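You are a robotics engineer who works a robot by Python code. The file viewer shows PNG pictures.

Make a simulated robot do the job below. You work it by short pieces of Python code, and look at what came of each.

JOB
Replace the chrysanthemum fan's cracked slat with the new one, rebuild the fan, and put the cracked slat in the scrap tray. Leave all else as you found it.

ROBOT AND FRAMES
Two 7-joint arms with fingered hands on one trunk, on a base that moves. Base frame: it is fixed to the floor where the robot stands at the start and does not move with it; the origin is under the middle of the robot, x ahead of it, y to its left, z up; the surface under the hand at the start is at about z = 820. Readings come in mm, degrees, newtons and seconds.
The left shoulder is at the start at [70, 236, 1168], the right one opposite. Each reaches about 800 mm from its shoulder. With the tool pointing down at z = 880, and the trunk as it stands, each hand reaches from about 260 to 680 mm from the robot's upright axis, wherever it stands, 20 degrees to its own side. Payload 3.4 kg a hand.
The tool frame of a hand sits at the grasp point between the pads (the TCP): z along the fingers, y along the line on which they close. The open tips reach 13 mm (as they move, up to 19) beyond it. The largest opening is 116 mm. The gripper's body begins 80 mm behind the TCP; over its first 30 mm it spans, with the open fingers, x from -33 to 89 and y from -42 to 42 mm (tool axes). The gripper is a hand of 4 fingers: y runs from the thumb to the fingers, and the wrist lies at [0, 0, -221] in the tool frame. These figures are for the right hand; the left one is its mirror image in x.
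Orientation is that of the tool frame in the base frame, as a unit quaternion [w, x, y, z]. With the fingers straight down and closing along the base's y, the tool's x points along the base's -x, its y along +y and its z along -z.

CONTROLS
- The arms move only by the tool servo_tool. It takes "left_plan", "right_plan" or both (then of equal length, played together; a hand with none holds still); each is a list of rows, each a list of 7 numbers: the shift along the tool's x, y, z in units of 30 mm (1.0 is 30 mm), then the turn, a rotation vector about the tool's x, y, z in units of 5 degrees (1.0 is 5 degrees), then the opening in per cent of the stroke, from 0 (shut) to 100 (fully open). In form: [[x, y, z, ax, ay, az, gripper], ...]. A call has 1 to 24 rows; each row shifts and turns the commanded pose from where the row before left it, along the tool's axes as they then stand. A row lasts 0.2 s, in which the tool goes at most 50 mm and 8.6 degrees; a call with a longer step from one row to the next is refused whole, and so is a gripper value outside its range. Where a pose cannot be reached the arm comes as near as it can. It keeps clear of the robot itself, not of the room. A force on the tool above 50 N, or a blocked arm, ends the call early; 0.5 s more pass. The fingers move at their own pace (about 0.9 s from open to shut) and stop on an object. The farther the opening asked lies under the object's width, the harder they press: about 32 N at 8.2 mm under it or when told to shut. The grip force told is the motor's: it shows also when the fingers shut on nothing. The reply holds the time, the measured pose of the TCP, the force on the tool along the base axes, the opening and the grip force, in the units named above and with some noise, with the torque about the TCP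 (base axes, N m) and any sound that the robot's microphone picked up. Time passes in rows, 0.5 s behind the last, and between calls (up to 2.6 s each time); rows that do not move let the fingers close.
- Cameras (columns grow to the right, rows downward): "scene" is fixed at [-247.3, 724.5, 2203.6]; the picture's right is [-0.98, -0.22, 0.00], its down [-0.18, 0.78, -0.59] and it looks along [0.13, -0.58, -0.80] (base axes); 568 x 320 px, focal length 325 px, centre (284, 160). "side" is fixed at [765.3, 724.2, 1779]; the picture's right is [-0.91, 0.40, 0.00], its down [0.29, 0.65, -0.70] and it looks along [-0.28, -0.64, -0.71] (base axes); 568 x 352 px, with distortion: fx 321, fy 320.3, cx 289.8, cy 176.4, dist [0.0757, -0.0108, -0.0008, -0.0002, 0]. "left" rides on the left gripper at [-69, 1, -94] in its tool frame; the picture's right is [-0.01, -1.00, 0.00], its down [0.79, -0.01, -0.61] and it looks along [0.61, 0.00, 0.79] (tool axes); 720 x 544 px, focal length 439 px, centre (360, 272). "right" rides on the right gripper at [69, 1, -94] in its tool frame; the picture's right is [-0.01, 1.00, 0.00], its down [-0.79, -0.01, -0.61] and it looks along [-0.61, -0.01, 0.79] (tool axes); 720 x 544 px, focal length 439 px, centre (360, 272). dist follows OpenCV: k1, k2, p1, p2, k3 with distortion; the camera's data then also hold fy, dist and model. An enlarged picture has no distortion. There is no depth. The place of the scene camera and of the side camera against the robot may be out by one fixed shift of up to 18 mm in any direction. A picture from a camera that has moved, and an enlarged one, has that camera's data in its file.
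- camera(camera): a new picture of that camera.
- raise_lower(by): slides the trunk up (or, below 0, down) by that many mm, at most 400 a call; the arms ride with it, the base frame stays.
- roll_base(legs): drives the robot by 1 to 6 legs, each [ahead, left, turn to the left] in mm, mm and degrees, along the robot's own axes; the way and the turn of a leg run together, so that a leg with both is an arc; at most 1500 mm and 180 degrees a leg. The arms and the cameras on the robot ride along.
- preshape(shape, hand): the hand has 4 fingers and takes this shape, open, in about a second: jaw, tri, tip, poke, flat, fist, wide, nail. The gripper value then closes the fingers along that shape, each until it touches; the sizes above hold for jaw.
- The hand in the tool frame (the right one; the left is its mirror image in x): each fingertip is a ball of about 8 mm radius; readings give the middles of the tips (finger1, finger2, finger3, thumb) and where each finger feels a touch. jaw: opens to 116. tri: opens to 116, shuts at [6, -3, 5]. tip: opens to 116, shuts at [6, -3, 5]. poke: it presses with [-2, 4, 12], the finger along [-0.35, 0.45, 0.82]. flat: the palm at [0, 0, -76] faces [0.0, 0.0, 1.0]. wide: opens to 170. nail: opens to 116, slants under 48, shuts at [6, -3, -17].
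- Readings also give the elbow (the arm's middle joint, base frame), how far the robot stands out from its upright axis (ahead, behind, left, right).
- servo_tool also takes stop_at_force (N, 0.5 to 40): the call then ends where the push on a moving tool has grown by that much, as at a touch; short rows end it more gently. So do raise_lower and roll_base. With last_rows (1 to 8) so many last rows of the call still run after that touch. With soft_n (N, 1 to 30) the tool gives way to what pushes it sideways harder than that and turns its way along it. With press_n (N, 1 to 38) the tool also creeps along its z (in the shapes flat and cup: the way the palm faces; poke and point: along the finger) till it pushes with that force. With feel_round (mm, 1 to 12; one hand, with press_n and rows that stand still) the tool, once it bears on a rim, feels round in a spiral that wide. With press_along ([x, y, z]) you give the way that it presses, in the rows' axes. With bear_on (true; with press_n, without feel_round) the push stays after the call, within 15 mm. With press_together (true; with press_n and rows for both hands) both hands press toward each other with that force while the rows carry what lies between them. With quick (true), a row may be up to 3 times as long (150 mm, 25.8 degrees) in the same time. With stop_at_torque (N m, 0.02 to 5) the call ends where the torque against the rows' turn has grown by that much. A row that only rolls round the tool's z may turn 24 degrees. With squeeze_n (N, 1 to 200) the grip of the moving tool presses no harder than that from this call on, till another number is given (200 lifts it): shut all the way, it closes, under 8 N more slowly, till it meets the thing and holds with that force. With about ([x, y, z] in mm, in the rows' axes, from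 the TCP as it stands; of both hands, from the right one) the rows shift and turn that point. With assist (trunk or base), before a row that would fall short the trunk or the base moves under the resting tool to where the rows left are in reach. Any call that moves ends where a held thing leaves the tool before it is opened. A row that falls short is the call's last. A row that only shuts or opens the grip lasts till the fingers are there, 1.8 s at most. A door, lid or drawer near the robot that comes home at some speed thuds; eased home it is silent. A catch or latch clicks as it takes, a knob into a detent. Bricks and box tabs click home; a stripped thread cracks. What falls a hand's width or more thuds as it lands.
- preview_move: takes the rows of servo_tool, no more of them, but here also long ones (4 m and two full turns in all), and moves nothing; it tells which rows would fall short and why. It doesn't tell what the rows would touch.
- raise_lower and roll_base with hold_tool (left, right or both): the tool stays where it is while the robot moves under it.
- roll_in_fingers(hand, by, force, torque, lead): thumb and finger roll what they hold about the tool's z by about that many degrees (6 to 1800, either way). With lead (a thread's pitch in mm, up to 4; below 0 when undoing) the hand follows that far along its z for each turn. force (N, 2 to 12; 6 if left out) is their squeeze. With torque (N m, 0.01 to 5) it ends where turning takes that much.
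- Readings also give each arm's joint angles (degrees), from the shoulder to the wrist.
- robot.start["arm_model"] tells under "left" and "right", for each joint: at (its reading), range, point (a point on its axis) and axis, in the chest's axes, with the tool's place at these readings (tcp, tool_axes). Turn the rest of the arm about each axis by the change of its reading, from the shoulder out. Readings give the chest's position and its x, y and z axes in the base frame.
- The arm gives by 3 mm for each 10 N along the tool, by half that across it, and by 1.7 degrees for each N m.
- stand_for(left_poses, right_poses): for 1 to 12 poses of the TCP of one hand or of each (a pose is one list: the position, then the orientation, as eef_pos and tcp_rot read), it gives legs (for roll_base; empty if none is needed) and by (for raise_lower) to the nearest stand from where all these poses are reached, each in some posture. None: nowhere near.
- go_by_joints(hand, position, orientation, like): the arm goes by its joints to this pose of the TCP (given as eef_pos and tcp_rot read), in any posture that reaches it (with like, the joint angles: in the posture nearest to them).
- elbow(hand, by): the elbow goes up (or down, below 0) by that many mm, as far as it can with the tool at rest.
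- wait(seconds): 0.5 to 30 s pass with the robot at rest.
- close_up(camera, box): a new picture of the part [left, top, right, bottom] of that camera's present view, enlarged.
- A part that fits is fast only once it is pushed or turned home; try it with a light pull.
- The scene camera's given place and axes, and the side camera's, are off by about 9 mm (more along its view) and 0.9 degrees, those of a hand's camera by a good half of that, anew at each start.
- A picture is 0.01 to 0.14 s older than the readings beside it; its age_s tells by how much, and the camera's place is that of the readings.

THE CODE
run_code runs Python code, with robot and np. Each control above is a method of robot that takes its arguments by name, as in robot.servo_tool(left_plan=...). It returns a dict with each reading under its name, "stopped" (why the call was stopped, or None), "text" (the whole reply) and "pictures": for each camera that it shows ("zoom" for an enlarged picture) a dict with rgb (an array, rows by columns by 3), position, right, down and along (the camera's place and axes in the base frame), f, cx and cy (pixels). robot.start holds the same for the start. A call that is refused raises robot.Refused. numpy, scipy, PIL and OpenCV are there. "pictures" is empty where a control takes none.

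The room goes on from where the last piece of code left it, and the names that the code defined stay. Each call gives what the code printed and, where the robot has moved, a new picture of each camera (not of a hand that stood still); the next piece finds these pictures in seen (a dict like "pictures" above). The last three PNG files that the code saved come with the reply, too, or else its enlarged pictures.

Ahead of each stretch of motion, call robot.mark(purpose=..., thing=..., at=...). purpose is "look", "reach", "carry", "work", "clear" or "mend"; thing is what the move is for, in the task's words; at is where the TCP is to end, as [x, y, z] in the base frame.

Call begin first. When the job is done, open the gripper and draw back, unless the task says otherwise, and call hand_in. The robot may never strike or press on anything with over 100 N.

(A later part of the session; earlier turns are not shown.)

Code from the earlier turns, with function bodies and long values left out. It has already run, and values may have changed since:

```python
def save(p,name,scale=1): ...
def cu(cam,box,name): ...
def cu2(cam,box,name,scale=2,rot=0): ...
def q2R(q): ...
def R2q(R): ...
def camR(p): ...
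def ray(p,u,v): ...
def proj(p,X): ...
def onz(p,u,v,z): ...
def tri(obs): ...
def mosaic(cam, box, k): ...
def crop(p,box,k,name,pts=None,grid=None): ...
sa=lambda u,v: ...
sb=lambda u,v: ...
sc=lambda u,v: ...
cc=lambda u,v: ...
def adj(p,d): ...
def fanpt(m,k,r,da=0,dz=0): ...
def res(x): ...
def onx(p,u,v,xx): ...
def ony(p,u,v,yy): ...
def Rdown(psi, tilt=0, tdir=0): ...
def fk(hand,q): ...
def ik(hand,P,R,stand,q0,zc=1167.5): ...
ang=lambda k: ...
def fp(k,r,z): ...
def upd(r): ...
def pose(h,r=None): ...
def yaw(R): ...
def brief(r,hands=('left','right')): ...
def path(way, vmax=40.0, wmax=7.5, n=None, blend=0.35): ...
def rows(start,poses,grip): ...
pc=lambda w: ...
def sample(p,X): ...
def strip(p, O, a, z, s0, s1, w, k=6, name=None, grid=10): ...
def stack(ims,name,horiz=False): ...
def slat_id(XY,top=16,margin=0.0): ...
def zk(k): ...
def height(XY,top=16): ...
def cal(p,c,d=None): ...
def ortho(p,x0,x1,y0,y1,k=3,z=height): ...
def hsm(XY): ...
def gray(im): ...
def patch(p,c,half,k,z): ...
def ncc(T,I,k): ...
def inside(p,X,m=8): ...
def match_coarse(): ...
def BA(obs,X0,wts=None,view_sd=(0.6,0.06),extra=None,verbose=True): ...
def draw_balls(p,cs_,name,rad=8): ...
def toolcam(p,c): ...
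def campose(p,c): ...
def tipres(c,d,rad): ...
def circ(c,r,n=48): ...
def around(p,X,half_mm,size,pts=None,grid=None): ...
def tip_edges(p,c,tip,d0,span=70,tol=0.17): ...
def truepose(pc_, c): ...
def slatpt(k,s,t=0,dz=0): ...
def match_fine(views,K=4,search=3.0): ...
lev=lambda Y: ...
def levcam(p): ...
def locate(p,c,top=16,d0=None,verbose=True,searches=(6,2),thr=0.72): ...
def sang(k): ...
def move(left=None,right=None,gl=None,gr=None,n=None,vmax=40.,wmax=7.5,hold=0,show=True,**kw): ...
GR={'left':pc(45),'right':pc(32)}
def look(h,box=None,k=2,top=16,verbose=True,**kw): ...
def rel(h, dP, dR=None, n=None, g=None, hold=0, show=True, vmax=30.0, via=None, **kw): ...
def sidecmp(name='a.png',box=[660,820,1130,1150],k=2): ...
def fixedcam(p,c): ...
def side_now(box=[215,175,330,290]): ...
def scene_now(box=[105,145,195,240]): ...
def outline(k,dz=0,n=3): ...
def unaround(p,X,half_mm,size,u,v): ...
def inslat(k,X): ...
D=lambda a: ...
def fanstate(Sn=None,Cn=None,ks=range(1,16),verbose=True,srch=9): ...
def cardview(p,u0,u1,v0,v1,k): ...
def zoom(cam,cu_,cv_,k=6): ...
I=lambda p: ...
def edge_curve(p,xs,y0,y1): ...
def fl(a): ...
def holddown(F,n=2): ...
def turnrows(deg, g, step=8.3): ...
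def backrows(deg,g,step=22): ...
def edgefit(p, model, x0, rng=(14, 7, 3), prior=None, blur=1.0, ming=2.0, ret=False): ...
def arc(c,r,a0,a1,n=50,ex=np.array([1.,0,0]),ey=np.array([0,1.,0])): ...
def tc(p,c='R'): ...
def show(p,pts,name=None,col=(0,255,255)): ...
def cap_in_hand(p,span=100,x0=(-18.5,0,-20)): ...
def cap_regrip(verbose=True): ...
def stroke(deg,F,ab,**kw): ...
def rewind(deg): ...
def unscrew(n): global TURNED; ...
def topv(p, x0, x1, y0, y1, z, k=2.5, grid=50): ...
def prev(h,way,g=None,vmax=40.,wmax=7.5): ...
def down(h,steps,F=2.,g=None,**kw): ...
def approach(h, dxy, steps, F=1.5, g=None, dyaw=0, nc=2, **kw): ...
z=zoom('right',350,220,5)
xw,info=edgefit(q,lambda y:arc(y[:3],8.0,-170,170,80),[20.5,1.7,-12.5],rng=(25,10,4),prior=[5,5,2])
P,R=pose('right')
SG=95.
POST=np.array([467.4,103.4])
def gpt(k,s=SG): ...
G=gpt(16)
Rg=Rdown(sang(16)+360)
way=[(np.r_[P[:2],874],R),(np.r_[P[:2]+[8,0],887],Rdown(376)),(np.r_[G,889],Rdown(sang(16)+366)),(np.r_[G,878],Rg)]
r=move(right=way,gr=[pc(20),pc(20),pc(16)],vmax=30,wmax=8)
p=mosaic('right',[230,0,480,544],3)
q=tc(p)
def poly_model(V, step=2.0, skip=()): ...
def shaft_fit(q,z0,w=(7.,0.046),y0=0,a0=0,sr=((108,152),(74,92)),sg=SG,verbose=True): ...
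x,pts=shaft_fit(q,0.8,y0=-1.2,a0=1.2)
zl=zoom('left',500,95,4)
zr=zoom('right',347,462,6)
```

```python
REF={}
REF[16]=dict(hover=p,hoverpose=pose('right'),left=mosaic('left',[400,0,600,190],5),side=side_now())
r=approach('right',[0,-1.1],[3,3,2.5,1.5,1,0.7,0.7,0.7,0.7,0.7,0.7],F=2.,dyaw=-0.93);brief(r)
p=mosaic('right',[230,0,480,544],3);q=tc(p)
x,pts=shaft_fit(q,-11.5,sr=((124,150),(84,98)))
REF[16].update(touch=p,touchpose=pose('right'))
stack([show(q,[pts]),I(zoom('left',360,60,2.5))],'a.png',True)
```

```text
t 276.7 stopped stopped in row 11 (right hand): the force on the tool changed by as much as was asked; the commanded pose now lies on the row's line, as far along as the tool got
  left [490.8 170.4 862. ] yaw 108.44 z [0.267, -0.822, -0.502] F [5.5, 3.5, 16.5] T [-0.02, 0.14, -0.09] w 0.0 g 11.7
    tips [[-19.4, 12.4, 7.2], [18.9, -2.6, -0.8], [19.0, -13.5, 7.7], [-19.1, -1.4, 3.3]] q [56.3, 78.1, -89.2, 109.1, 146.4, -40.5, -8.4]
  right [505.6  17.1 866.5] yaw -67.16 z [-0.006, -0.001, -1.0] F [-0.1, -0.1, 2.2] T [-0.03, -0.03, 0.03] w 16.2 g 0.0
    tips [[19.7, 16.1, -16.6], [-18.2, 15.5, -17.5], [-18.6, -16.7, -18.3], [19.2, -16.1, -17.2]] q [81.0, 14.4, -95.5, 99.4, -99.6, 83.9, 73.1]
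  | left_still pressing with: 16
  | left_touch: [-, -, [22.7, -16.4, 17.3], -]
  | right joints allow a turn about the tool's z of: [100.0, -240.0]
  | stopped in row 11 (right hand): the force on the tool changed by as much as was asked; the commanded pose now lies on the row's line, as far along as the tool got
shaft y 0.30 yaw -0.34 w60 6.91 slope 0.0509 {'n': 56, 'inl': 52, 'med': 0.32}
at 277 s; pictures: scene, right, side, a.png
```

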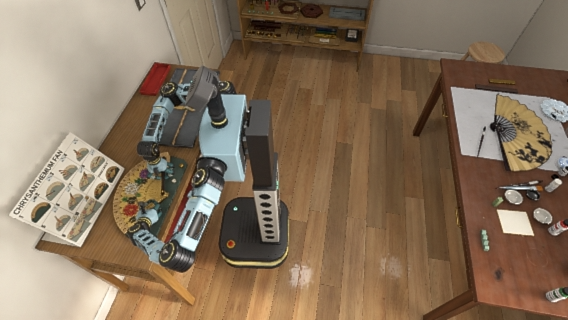

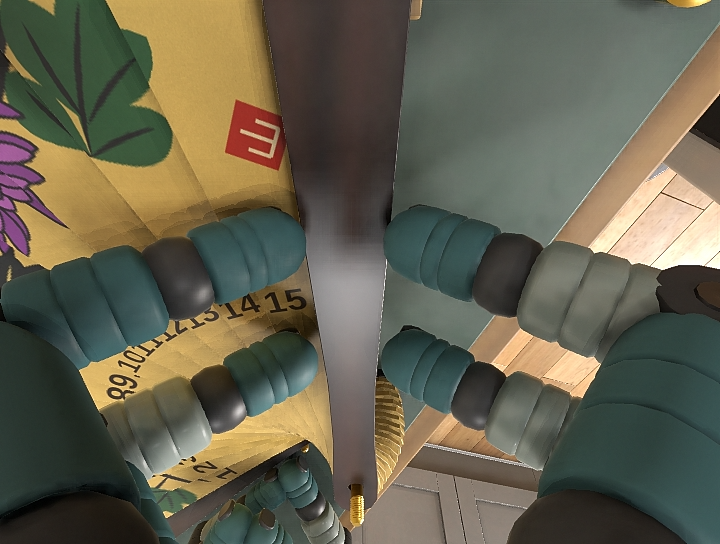

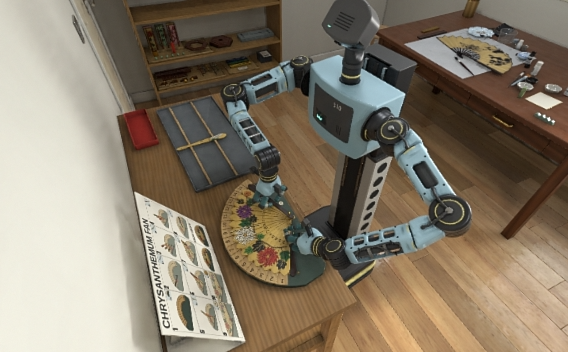

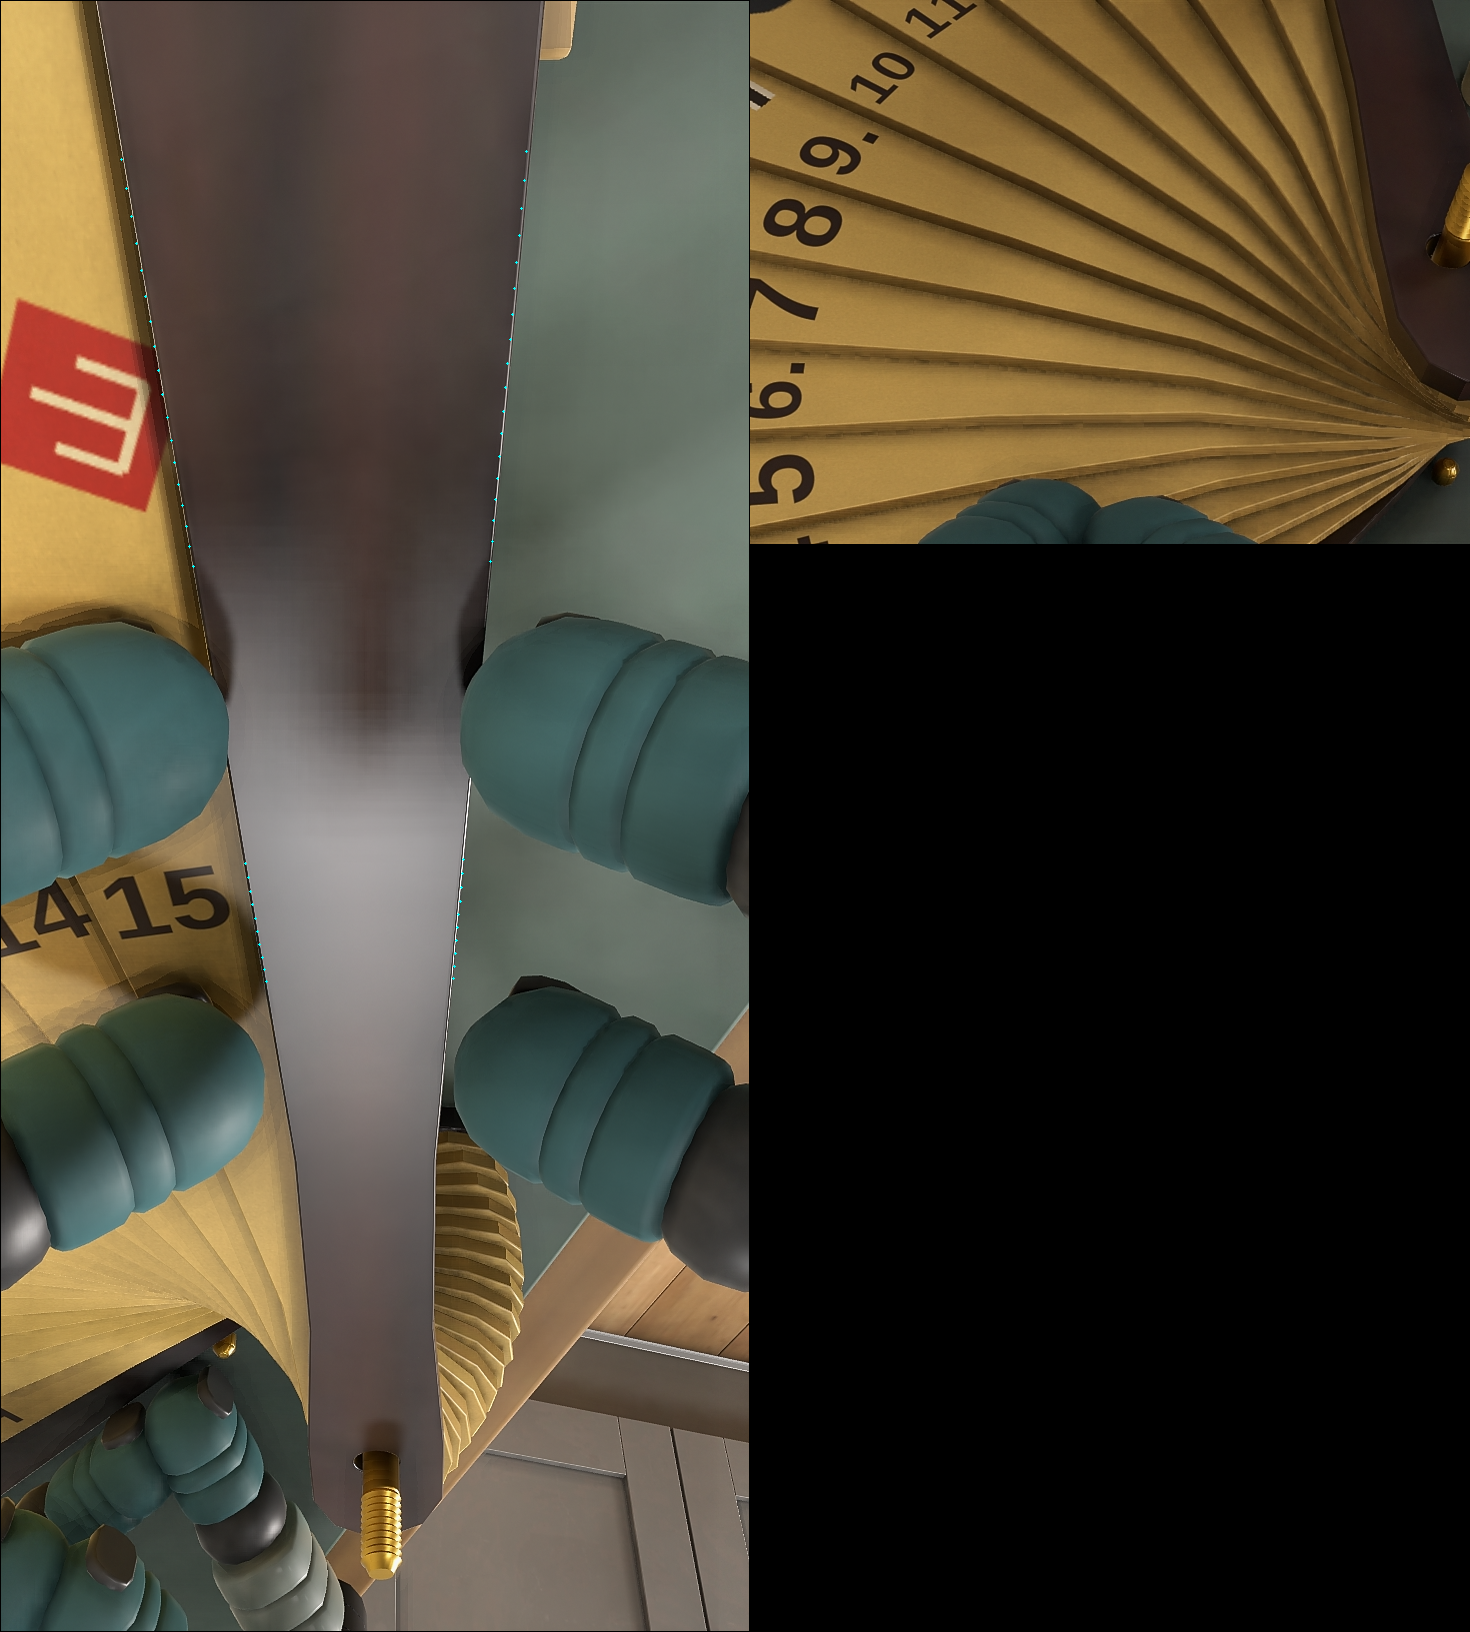

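```python
PL,RL=pose('left');upL=RL.T@np.array([0,0,1.])
robot.mark(purpose='reach',thing='top guard: pinch it; the left hand eases off the lower guard',at=pose('right')[0].tolist())
lp=[fl(np.r_[upL*d/30,0,0,0,g]) for d,g in ((3,0),(3,0),(2,0),(0,pc(5)),(0,pc(5)),(0,pc(5)),(0,pc(5)))]
r=upd(robot.servo_tool(left_plan=lp,right_plan=[[0]*7]*7,squeeze_n=6));GR['right']=0.;GR['left']=pc(5)
brief(r)
p=mosaic('right',[230,0,480,544],3);q=tc(p)
x,pts=shaft_fit(q,-11.5,sr=((124,150),(84,98)))
REF[16].update(grip=p,grippose=pose('right'))
stack([show(q,[pts]),I(mosaic('left',[200,0,580,400],3))],'a.png',True)
```

```text
t 279.1 stopped None
  left [489.3 170.8 865.5] yaw 108.09 z [0.265, -0.821, -0.505] F [-2.0, 0.4, 1.6] T [0.0, 0.03, 0.05] w 5.7 g 0.1
    tips [[-19.8, 11.0, 4.9], [19.4, 8.6, 4.2], [18.9, -10.7, 5.2], [-19.7, -10.2, 5.0]] q [56.5, 78.7, -89.0, 110.0, 145.8, -40.5, -7.5]
  right [506.9  17.  869.4] yaw -67.00 z [-0.006, -0.001, -1.0] F [1.1, 1.0, 12.4] T [-0.03, 0.09, 0.07] w 2.0 g 5.7
    tips [[18.4, 13.7, -14.9], [-18.4, 12.3, -14.8], [-19.6, -9.4, -14.5], [19.2, -11.5, -15.1]] q [81.3, 14.4, -95.2, 99.4, -99.3, 84.2, 72.9]
  | left_mean force: [-1.89, 0.3, 0.56]
  | left_touch: [-, [22.7, 12.8, 10.0], -, -]
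  | right_mean force: [0.65, 1.26, 11.67]
  | left joints allow a turn about the tool's z of: [170.0, -190.0]
  | right joints allow a turn about the tool's z of: [100.0, -240.0]
shaft y 1.02 yaw -0.05 w60 7.10 slope 0.0464 {'n': 55, 'inl': 51, 'med': 0.07}
at 279 s; pictures: scene, right, left, side, a.png
```

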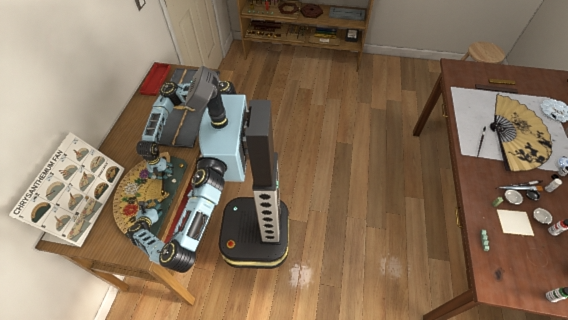

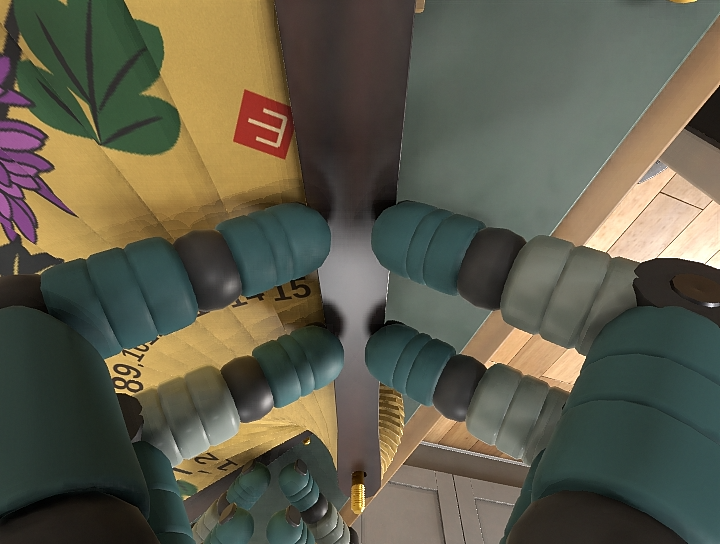

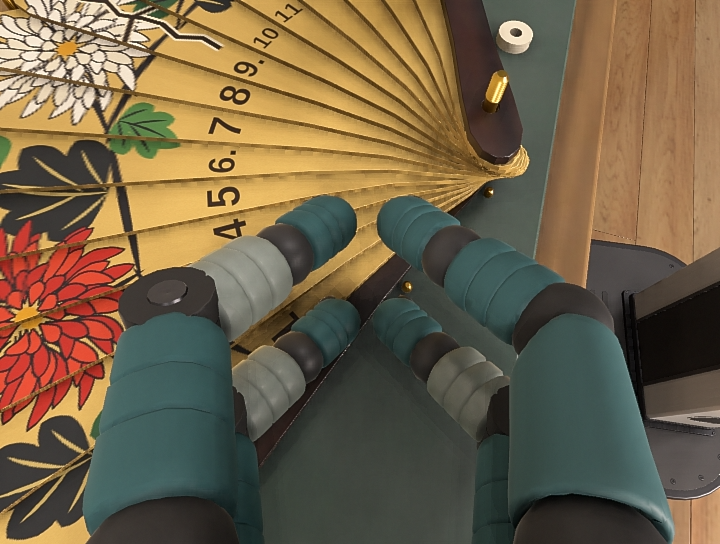

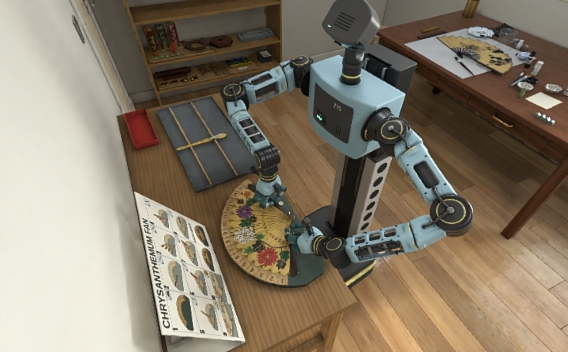

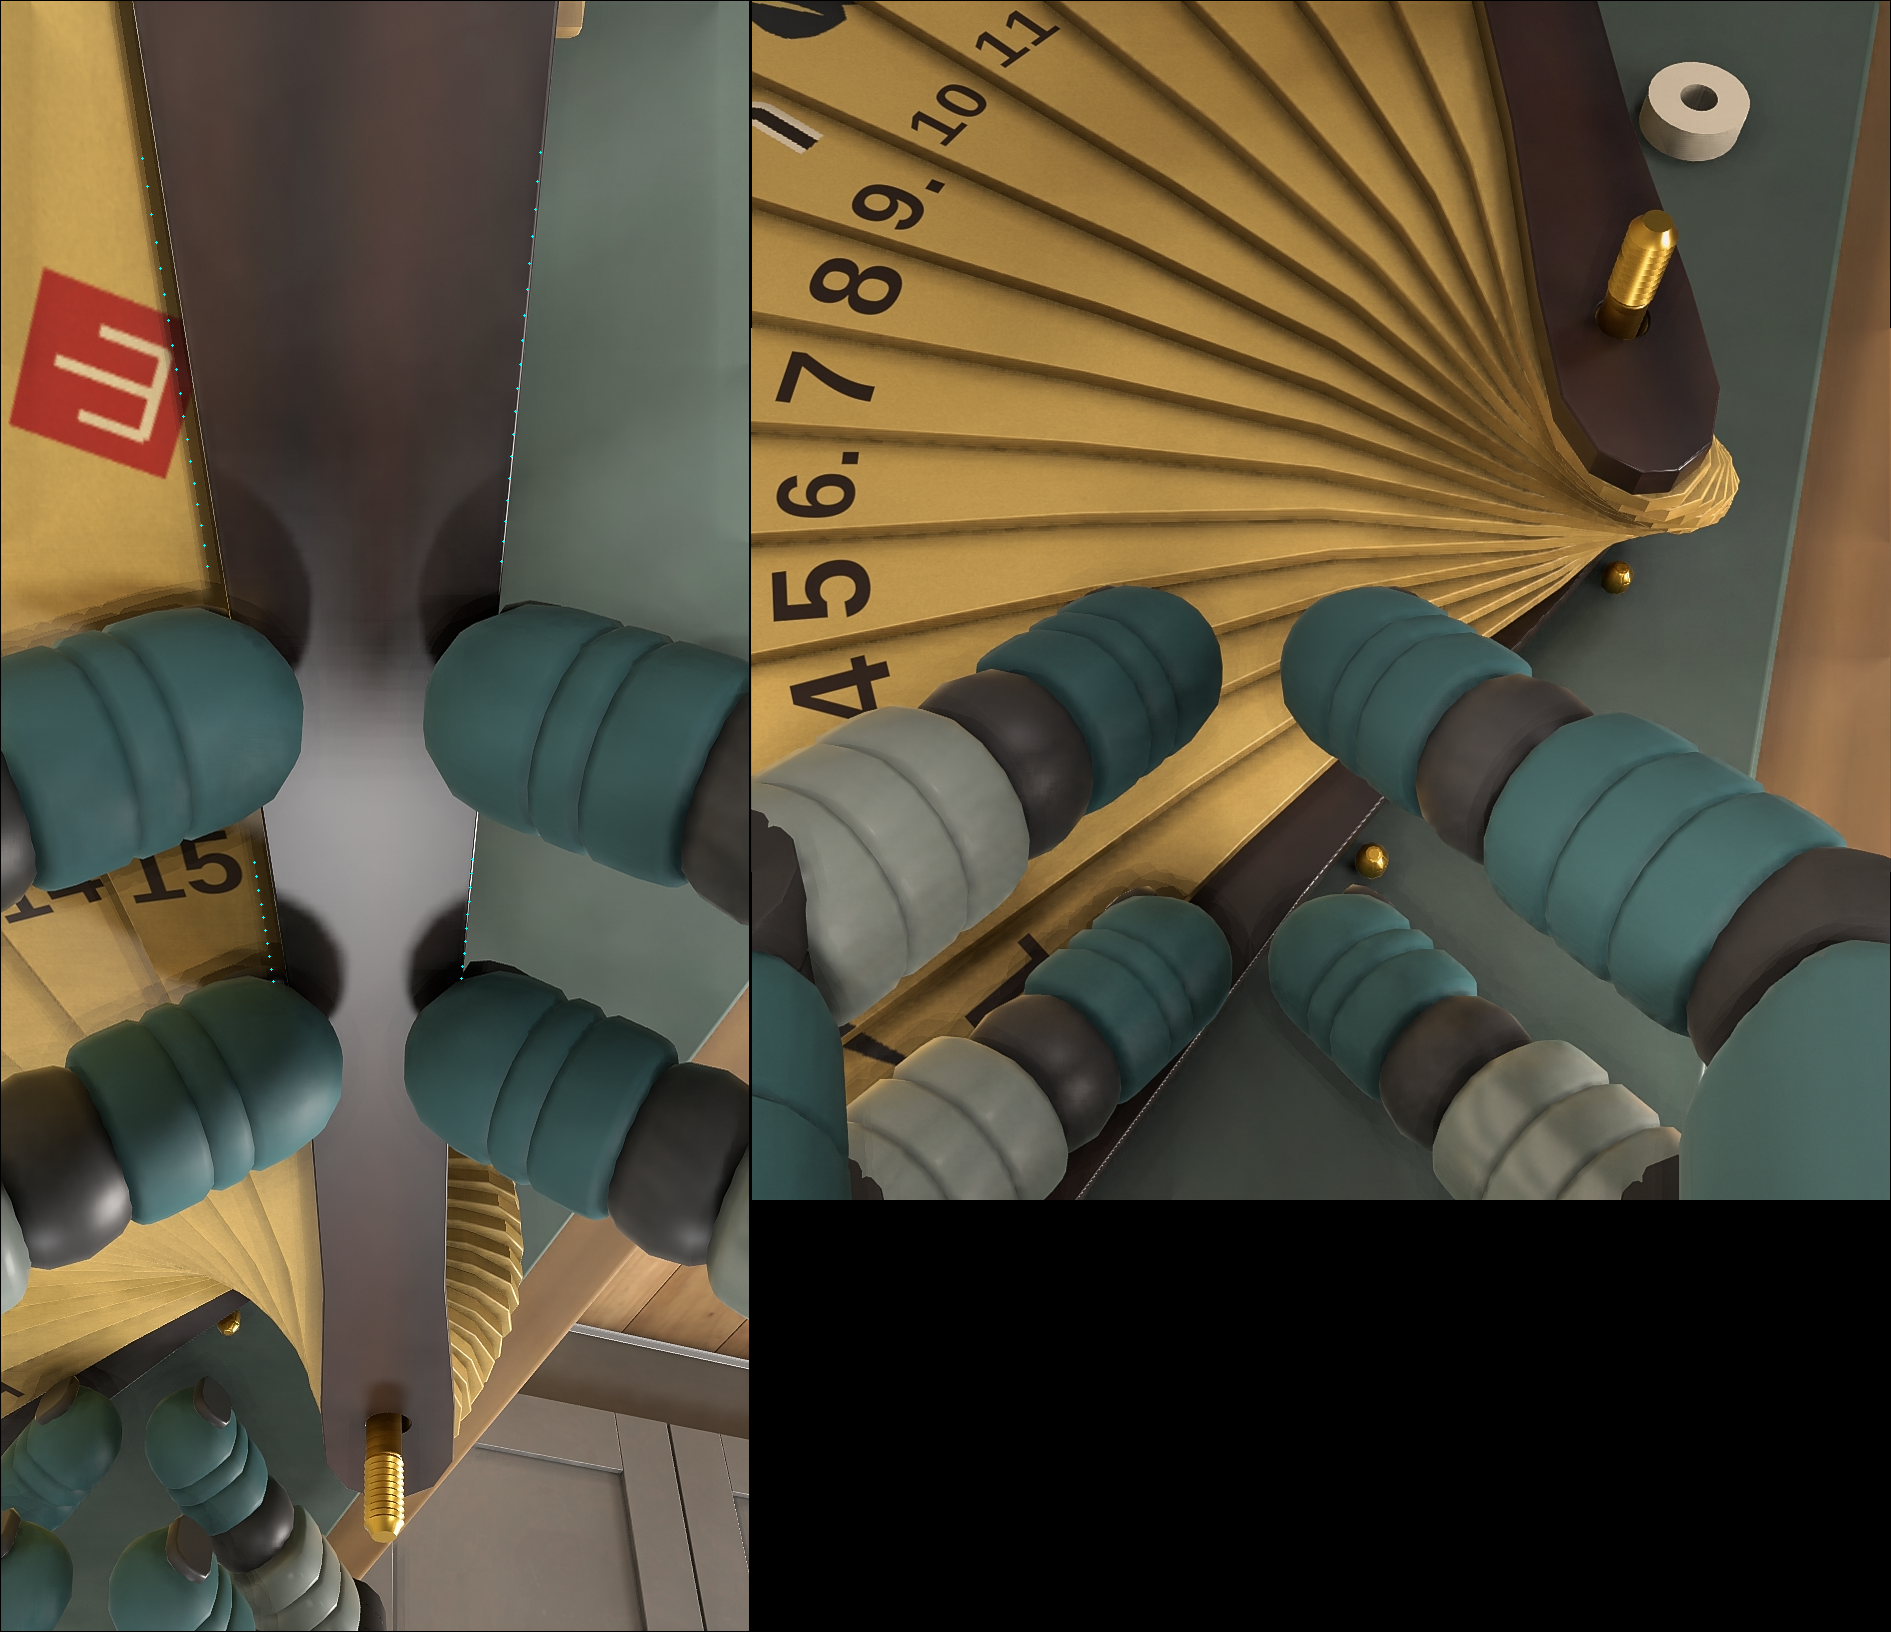

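```python
PL,RL=pose('left');upL=RL.T@np.array([0,0,1.]);P,R=pose('right');up=R.T@np.array([0,0,1.])
robot.mark(purpose='carry',thing='top guard: lift it off the post',at=(P+[0,0,24]).tolist())
lp=[fl(np.r_[upL*d/30,0,0,0,pc(5)]) for d in (1.2,1.2,0,0)]
rp=[fl(np.r_[up*d/30,0,0,0,0]) for d in (2.5,3,3,2)]
r=upd(robot.servo_tool(left_plan=lp,right_plan=rp));brief(r)
p=mosaic('right',[230,0,480,544],3);q=tc(p)
x,pts=shaft_fit(q,-10.5,y0=1.5,sr=((124,150),(84,98)))
stack([show(q,[pts]),I(mosaic('left',[200,0,580,400],3))],'a.png',True)
```

```text
t 280.7 stopped None
  left [490.4 169.  869.1] yaw 108.09 z [0.269, -0.821, -0.504] F [0.5, 0.6, 1.2] T [0.02, -0.02, 0.02] w 5.7 g 0.1
    tips [[-19.8, 11.0, 4.9], [18.3, 13.7, 6.1], [18.9, -10.7, 5.2], [-19.7, -10.2, 5.0]] q [56.7, 79.1, -88.8, 110.6, 145.6, -40.4, -7.1]
  right [507.9  17.3 875.2] yaw -66.74 z [-0.007, -0.003, -1.0] F [1.2, 2.6, -0.9] T [0.03, 0.02, 0.13] w 0.0 g 5.5
    tips [[19.2, 12.7, -14.4], [-18.5, 12.2, -14.4], [-19.6, -9.4, -14.5], [18.5, -9.7, -14.9]] q [81.9, 14.6, -94.6, 100.1, -98.7, 84.8, 73.1]
  | left_touch: [-, [23.4, 16.7, 14.5], -, -]
  | right_touch: [[17.8, 11.4, -4.4], [-19.6, 10.5, -4.6], [-13.9, -7.2, -6.7], [19.0, -9.0, -6.1]]
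  | left joints allow a turn about the tool's z of: [170.0, -190.0]
  | right joints allow a turn about the tool's z of: [100.0, -240.0]
shaft y 1.50 yaw -0.26 w60 6.22 slope 0.0518 {'n': 56, 'inl': 44, 'med': 0.32}
at 281 s; pictures: scene, right, side, a.png
```

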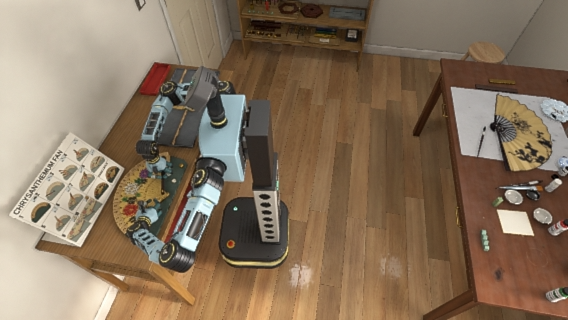

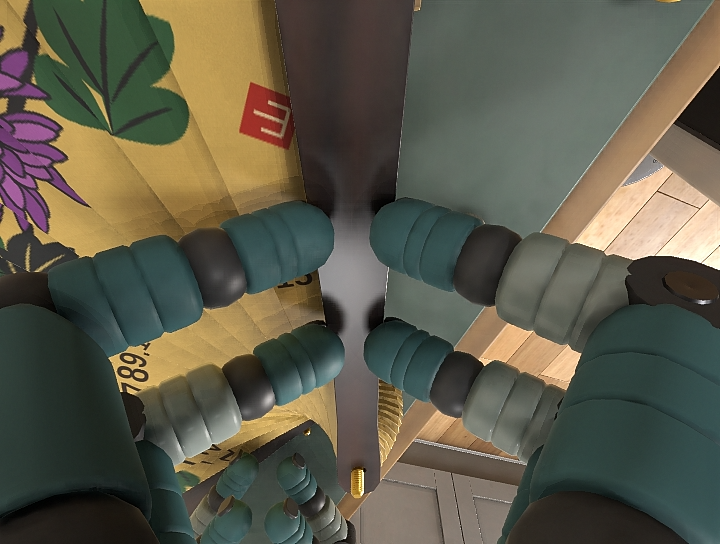

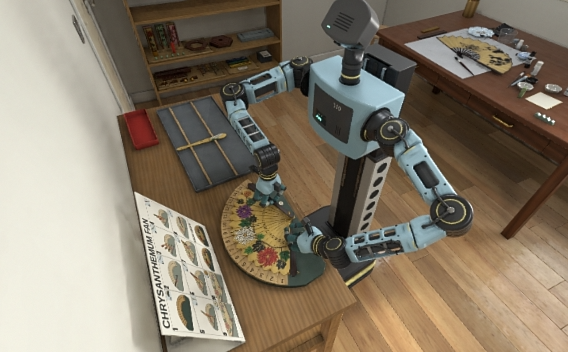

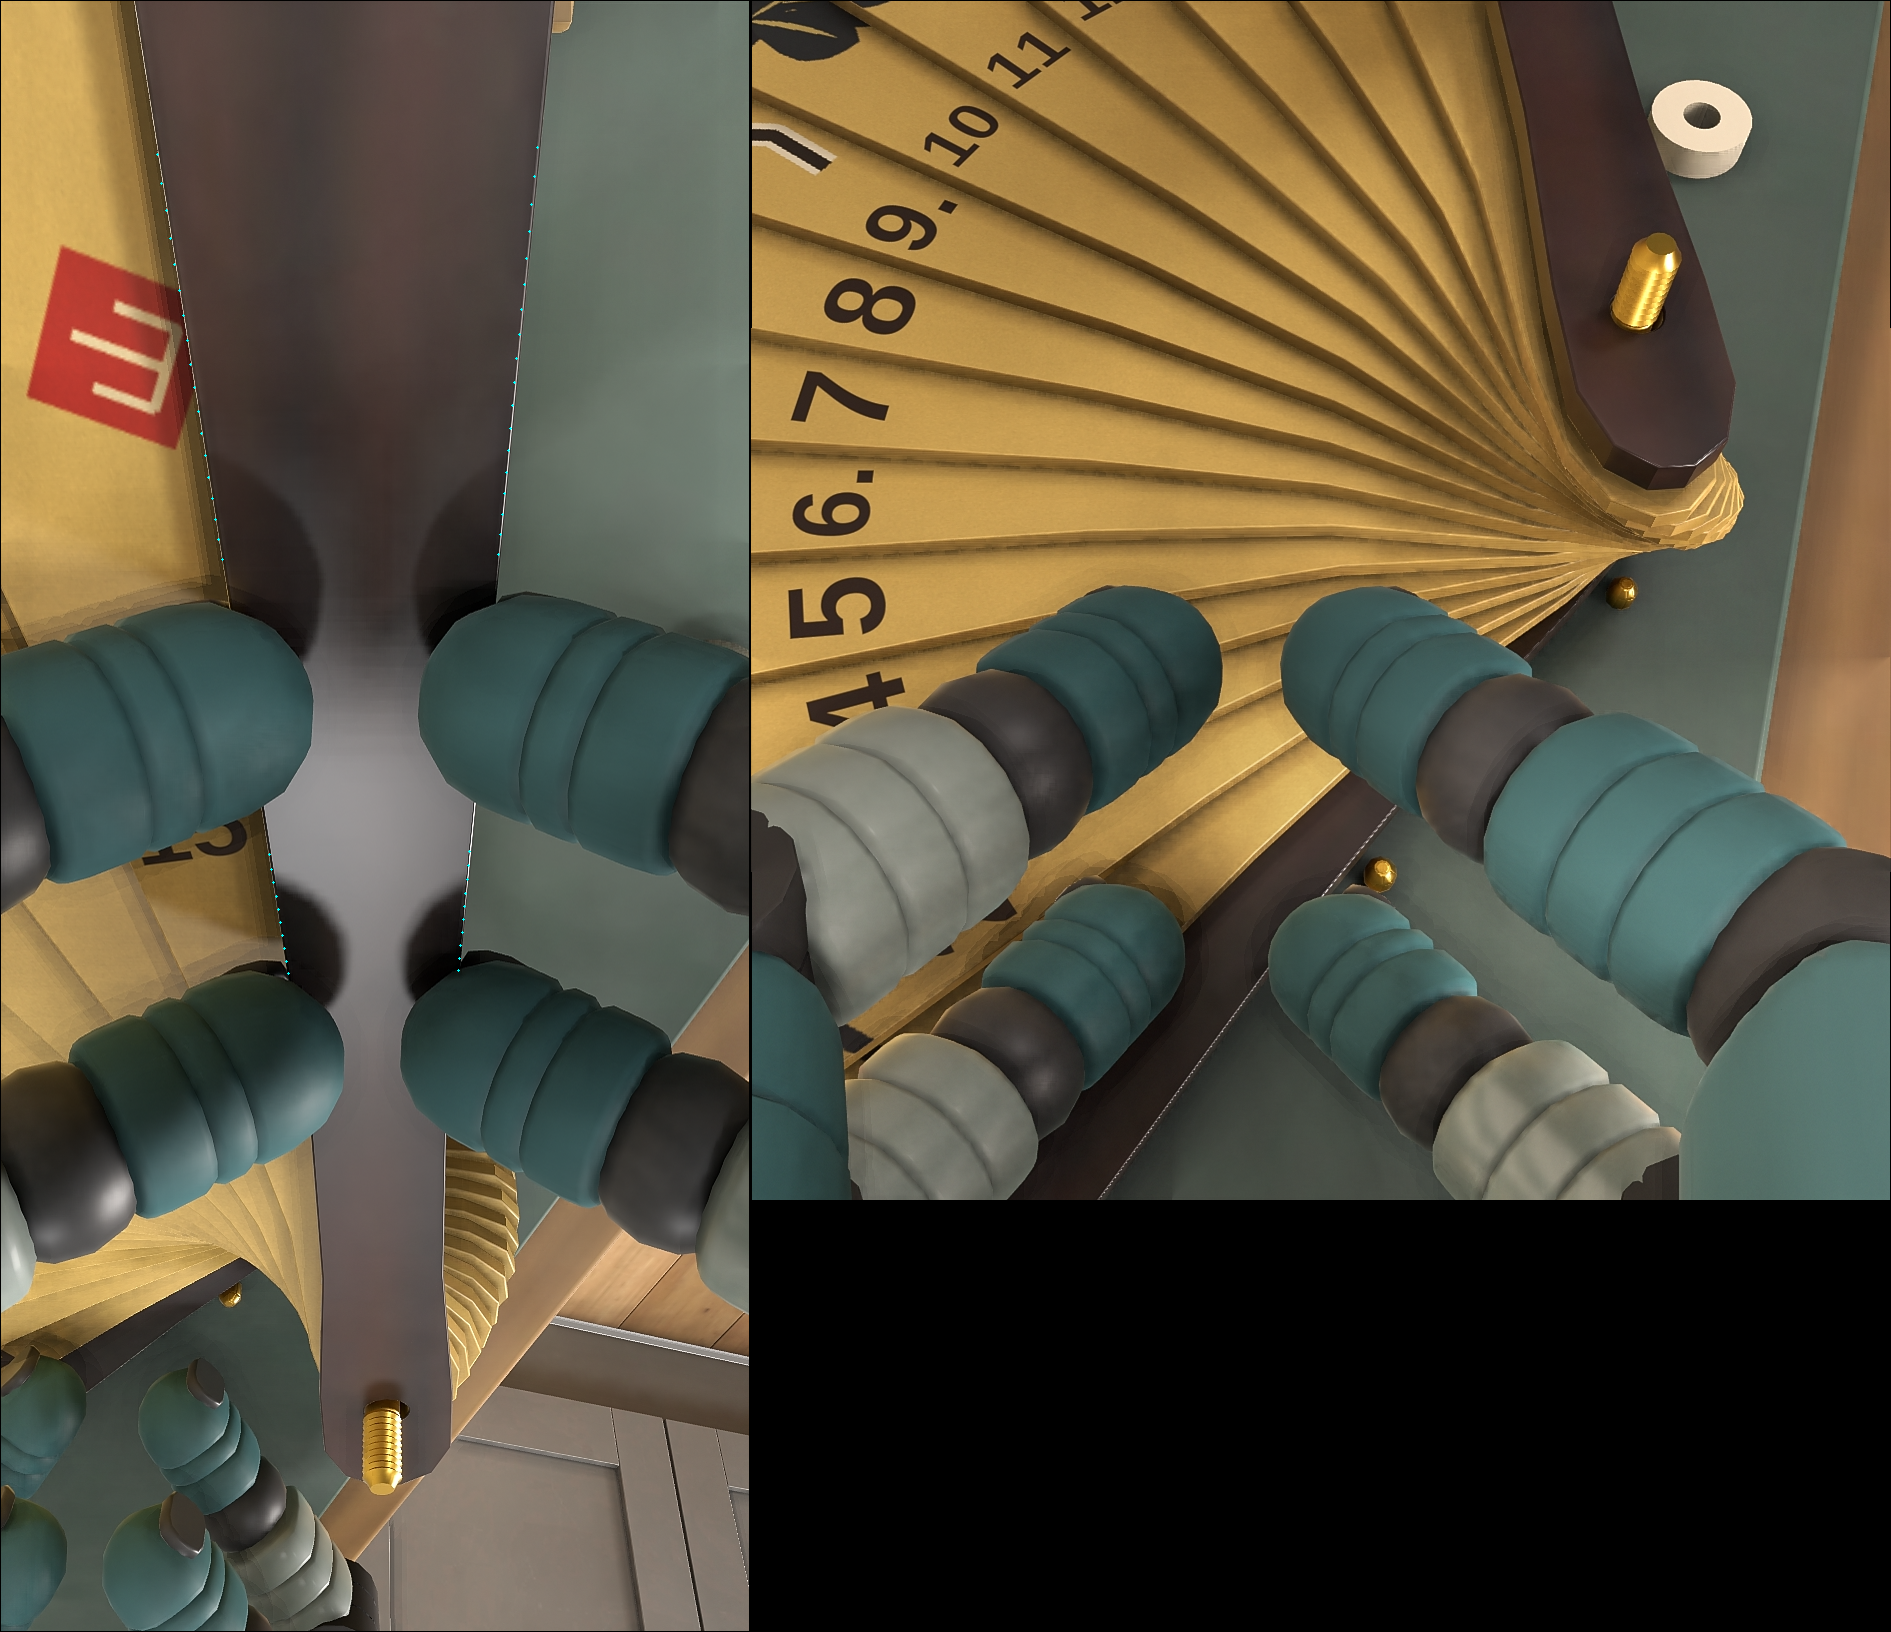

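```python
P,R=pose('right');up=R.T@np.array([0,0,1.])
rp=[fl(np.r_[(up*d+np.array([dx,dy,0]))/30,0,0,0,0]) for d,dx,dy in ((1.5,-0.4,-0.7),(3,-0.2,-0.4),(4,0,0),(5,0,0),(5,0,0),(3,0,0))]
r=upd(robot.servo_tool(right_plan=rp));brief(r)
p=mosaic('right',[230,0,480,544],3);q=tc(p)
x,pts=shaft_fit(q,-6.5,y0=1.5,sr=((124,150),(84,98)))
stack([show(q,[pts]),I(mosaic('left',[200,0,580,400],3))],'a.png',True)
```

```text
t 282.3 stopped None
  left [489.9 168.7 869.3] yaw 108.18 z [0.267, -0.822, -0.504] F [0.4, -0.4, -0.4] T [0.01, -0.01, -0.02] w 5.4 g 0.0
    tips [[-19.8, 11.0, 4.9], [19.2, 11.0, 5.0], [18.9, -10.7, 5.2], [-19.7, -10.2, 5.0]] q [56.7, 79.1, -88.8, 110.5, 145.6, -40.5, -7.1]
  right [507.5  18.1 895.9] yaw -67.00 z [-0.007, -0.003, -1.0] F [-1.2, 0.3, 0.2] T [-0.01, 0.02, 0.0] w 0.0 g 6.4
    tips [[19.4, 13.3, -14.7], [-18.5, 12.2, -14.4], [-19.6, -9.4, -14.5], [18.5, -9.7, -14.9]] q [83.7, 14.6, -92.7, 100.7, -96.5, 86.9, 73.6]
  | right_touch: [[22.8, 12.5, -5.0], [-17.9, 10.5, -4.6], [-13.8, -7.0, -6.9], [18.0, -8.5, -6.9]]
  | right joints allow a turn about the tool's z of: [100.0, -240.0]
shaft y 1.71 yaw 0.16 w60 6.85 slope 0.0511 {'n': 56, 'inl': 56, 'med': 0.11}
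at 282 s; pictures: scene, right, side, a.png
```

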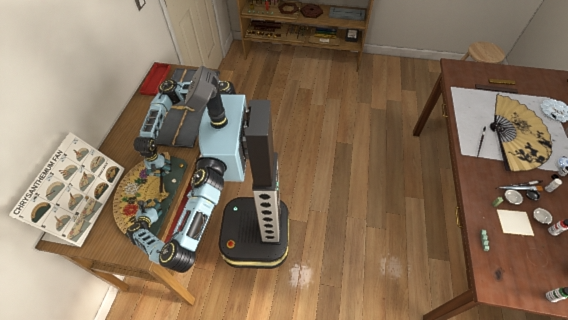

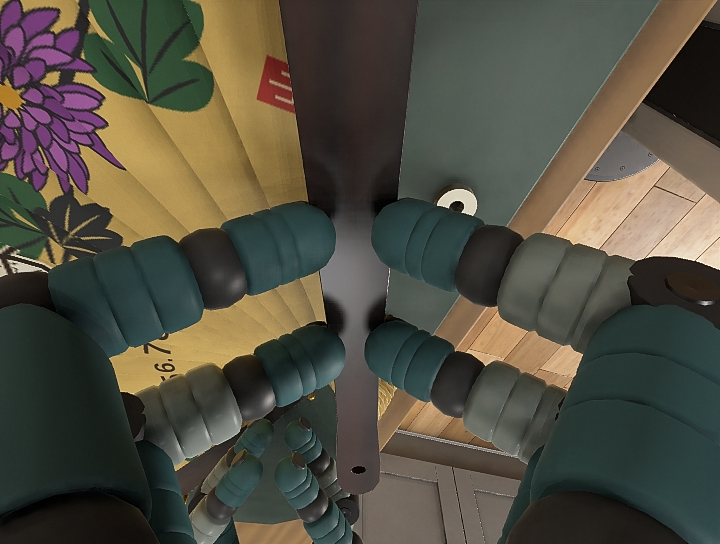

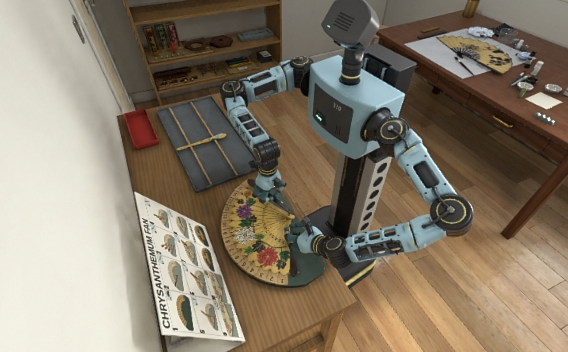

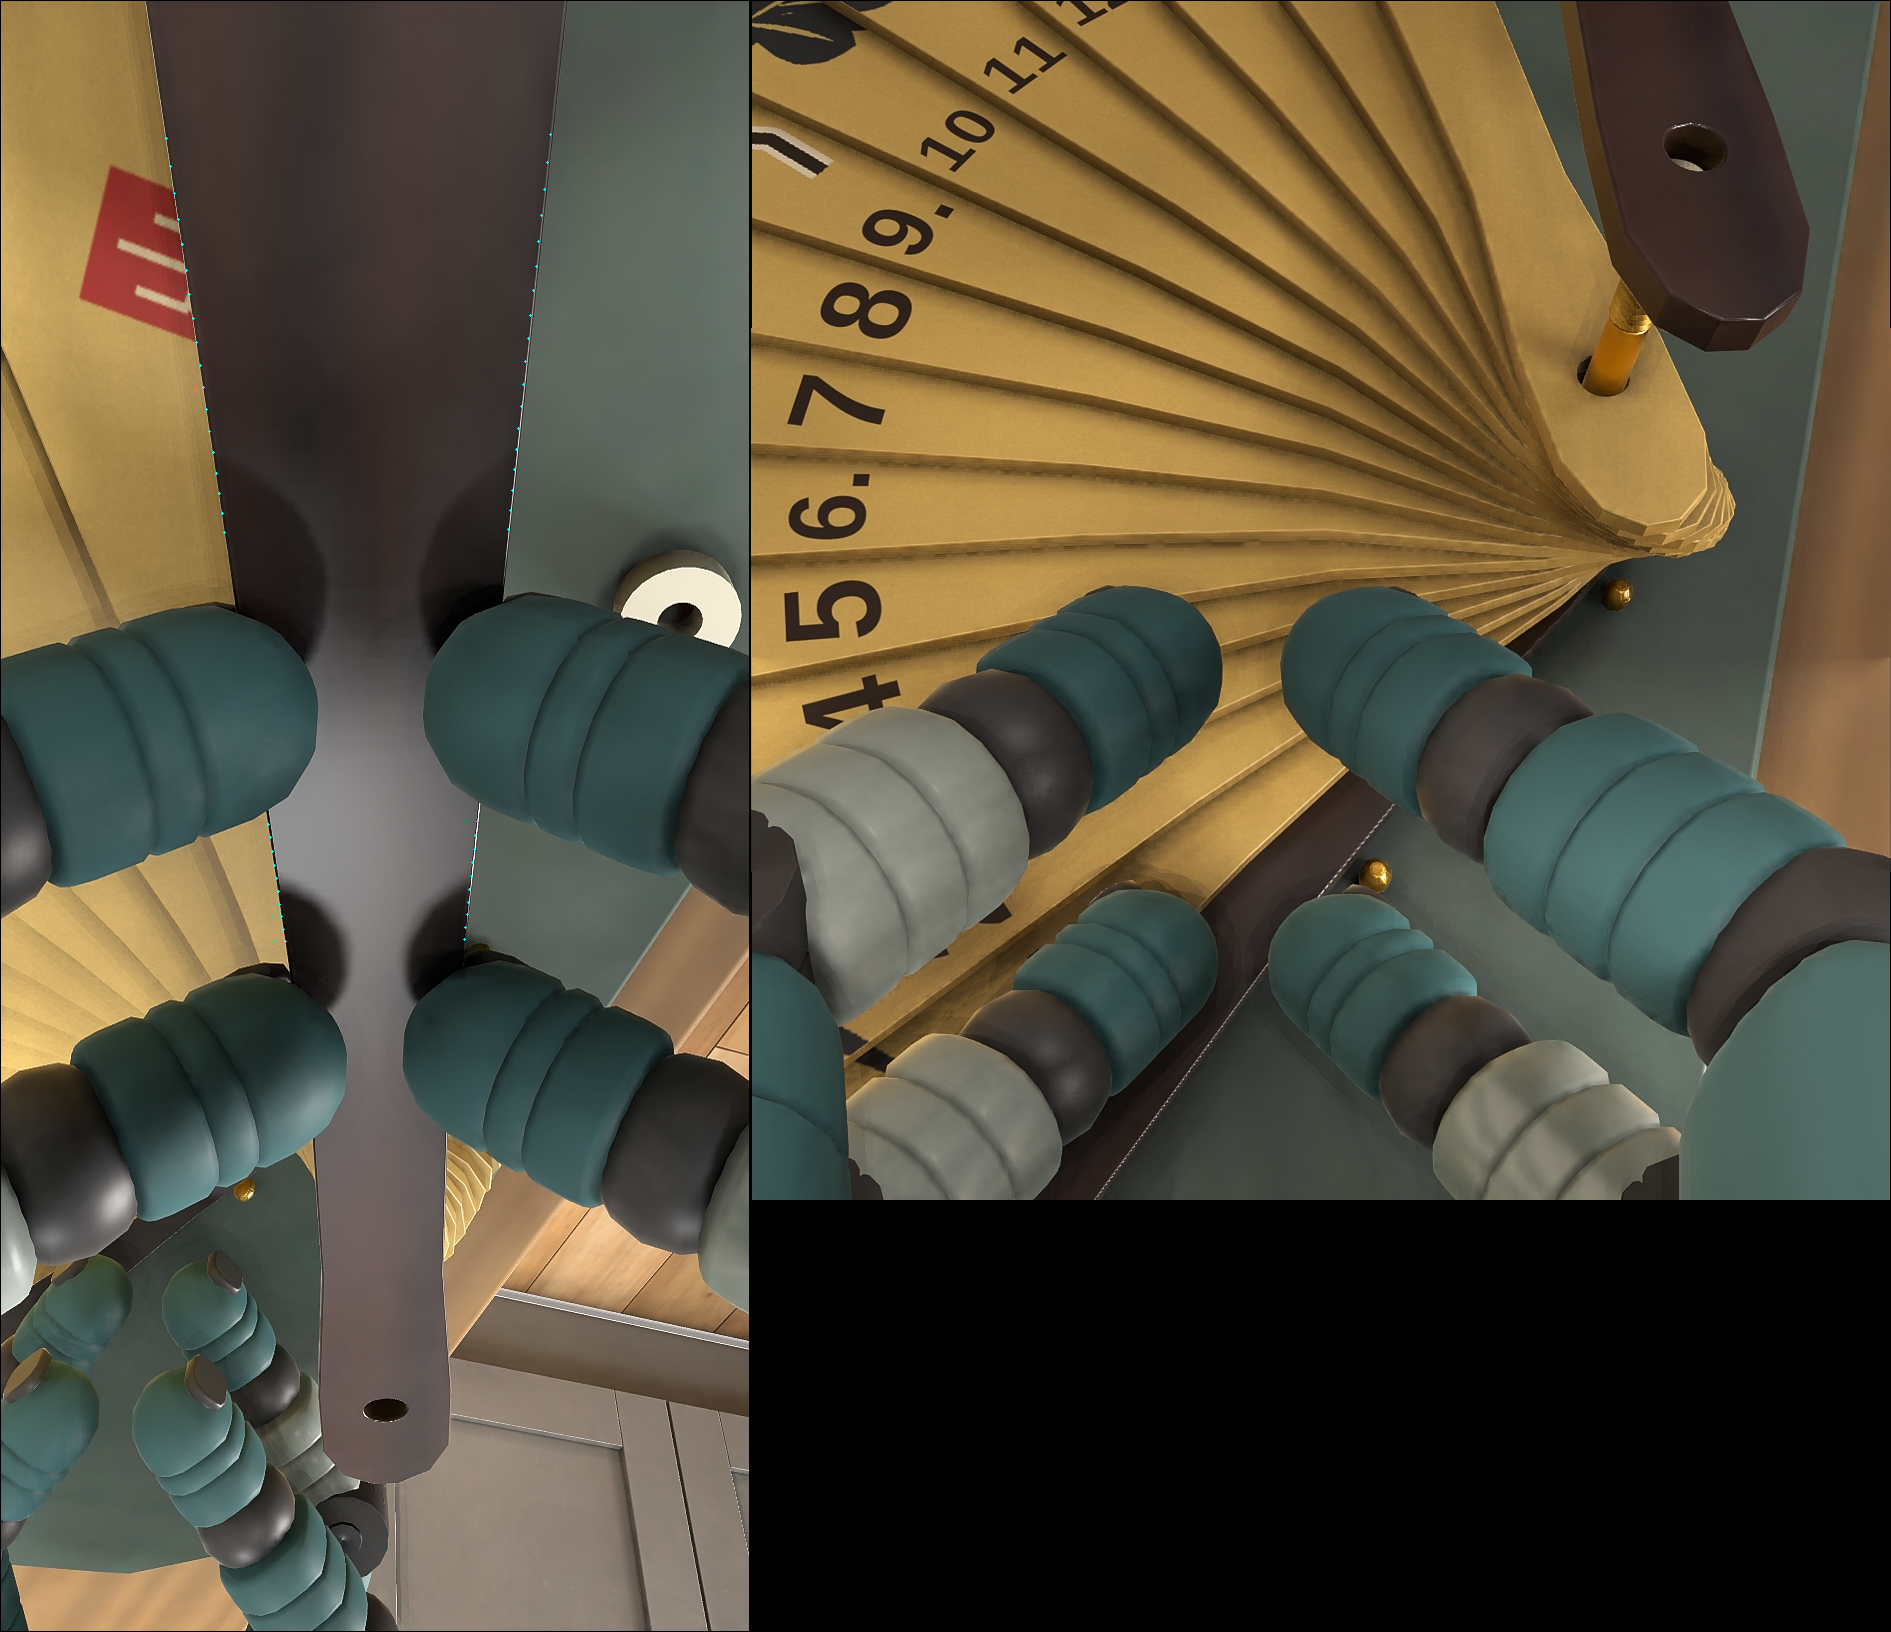

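```python
REF[16].update(held=p,heldpose=pose('right'),heldleft=mosaic('left',[400,0,600,190],5))
RAIL0=np.array([565.,-200.]);PSI_T=365.15
def slot(u): return RAIL0+u*D(PSI_T-90)[:2]+19.2*D(PSI_T)[:2]
SLOT={16:28,15:67,14:106,13:145,12:184,11:223,10:308,9:348}
P,R=pose('right');S=slot(28)+1.7*D(PSI_T+90)[:2];Rt=Rdown(PSI_T)
way=[(P+[4,-20,9],Rdown(297)),(np.r_[S+[-10,30],901],Rdown(358)),(np.r_[S,878],Rt),(np.r_[S,842],Rt)]
prev('right',way)
robot.mark(purpose='carry',thing='top guard: to the rails of the tray',at=[S[0],S[1],832.])
r=move(right=way,vmax=32,wmax=7)
p=mosaic('right',[150,0,570,544],2);q=tc(p)
x,pts=shaft_fit(q,-6.5,y0=1.5,sr=((124,150),(84,98)))
show(q,[pts],'a.png');strip(q,[0,0],0,7.,-120,60,70,k=6).save('b.png')
```

```text
13 every row is in reach
right fingertips at the last pose, as now bent (base frame): [[606.0, -238.0, 858.0], [568.0, -239.0, 858.0], [567.0, -218.0, 859.0], [604.0, -214.0, 859.0]]
t 285.7 stopped None
  right [ 585.5 -225.9  843.6] yaw 4.93 z [0.002, 0.002, -1.0] F [-0.1, -0.2, -0.1] T [0.02, 0.0, 0.02] w 0.0 g 6.0
    tips [[19.2, 13.4, -15.3], [-19.4, 11.4, -15.4], [-19.0, -9.9, -15.1], [19.5, -10.4, -13.5]] q [80.9, 59.4, -98.8, 113.3, -101.3, 76.5, -29.2]
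  | right_touch: [[23.1, 10.9, -6.0], [-16.1, 9.1, -5.9], [-13.8, -7.8, -5.8], [16.0, -8.1, -5.8]]
  | right joints allow a turn about the tool's z of: [200.0, -140.0]
shaft y 1.02 yaw 0.35 w60 6.98 slope 0.0493 {'n': 56, 'inl': 52, 'med': 0.24}
at 286 s; pictures: scene, right, side, a.png, b.png
```

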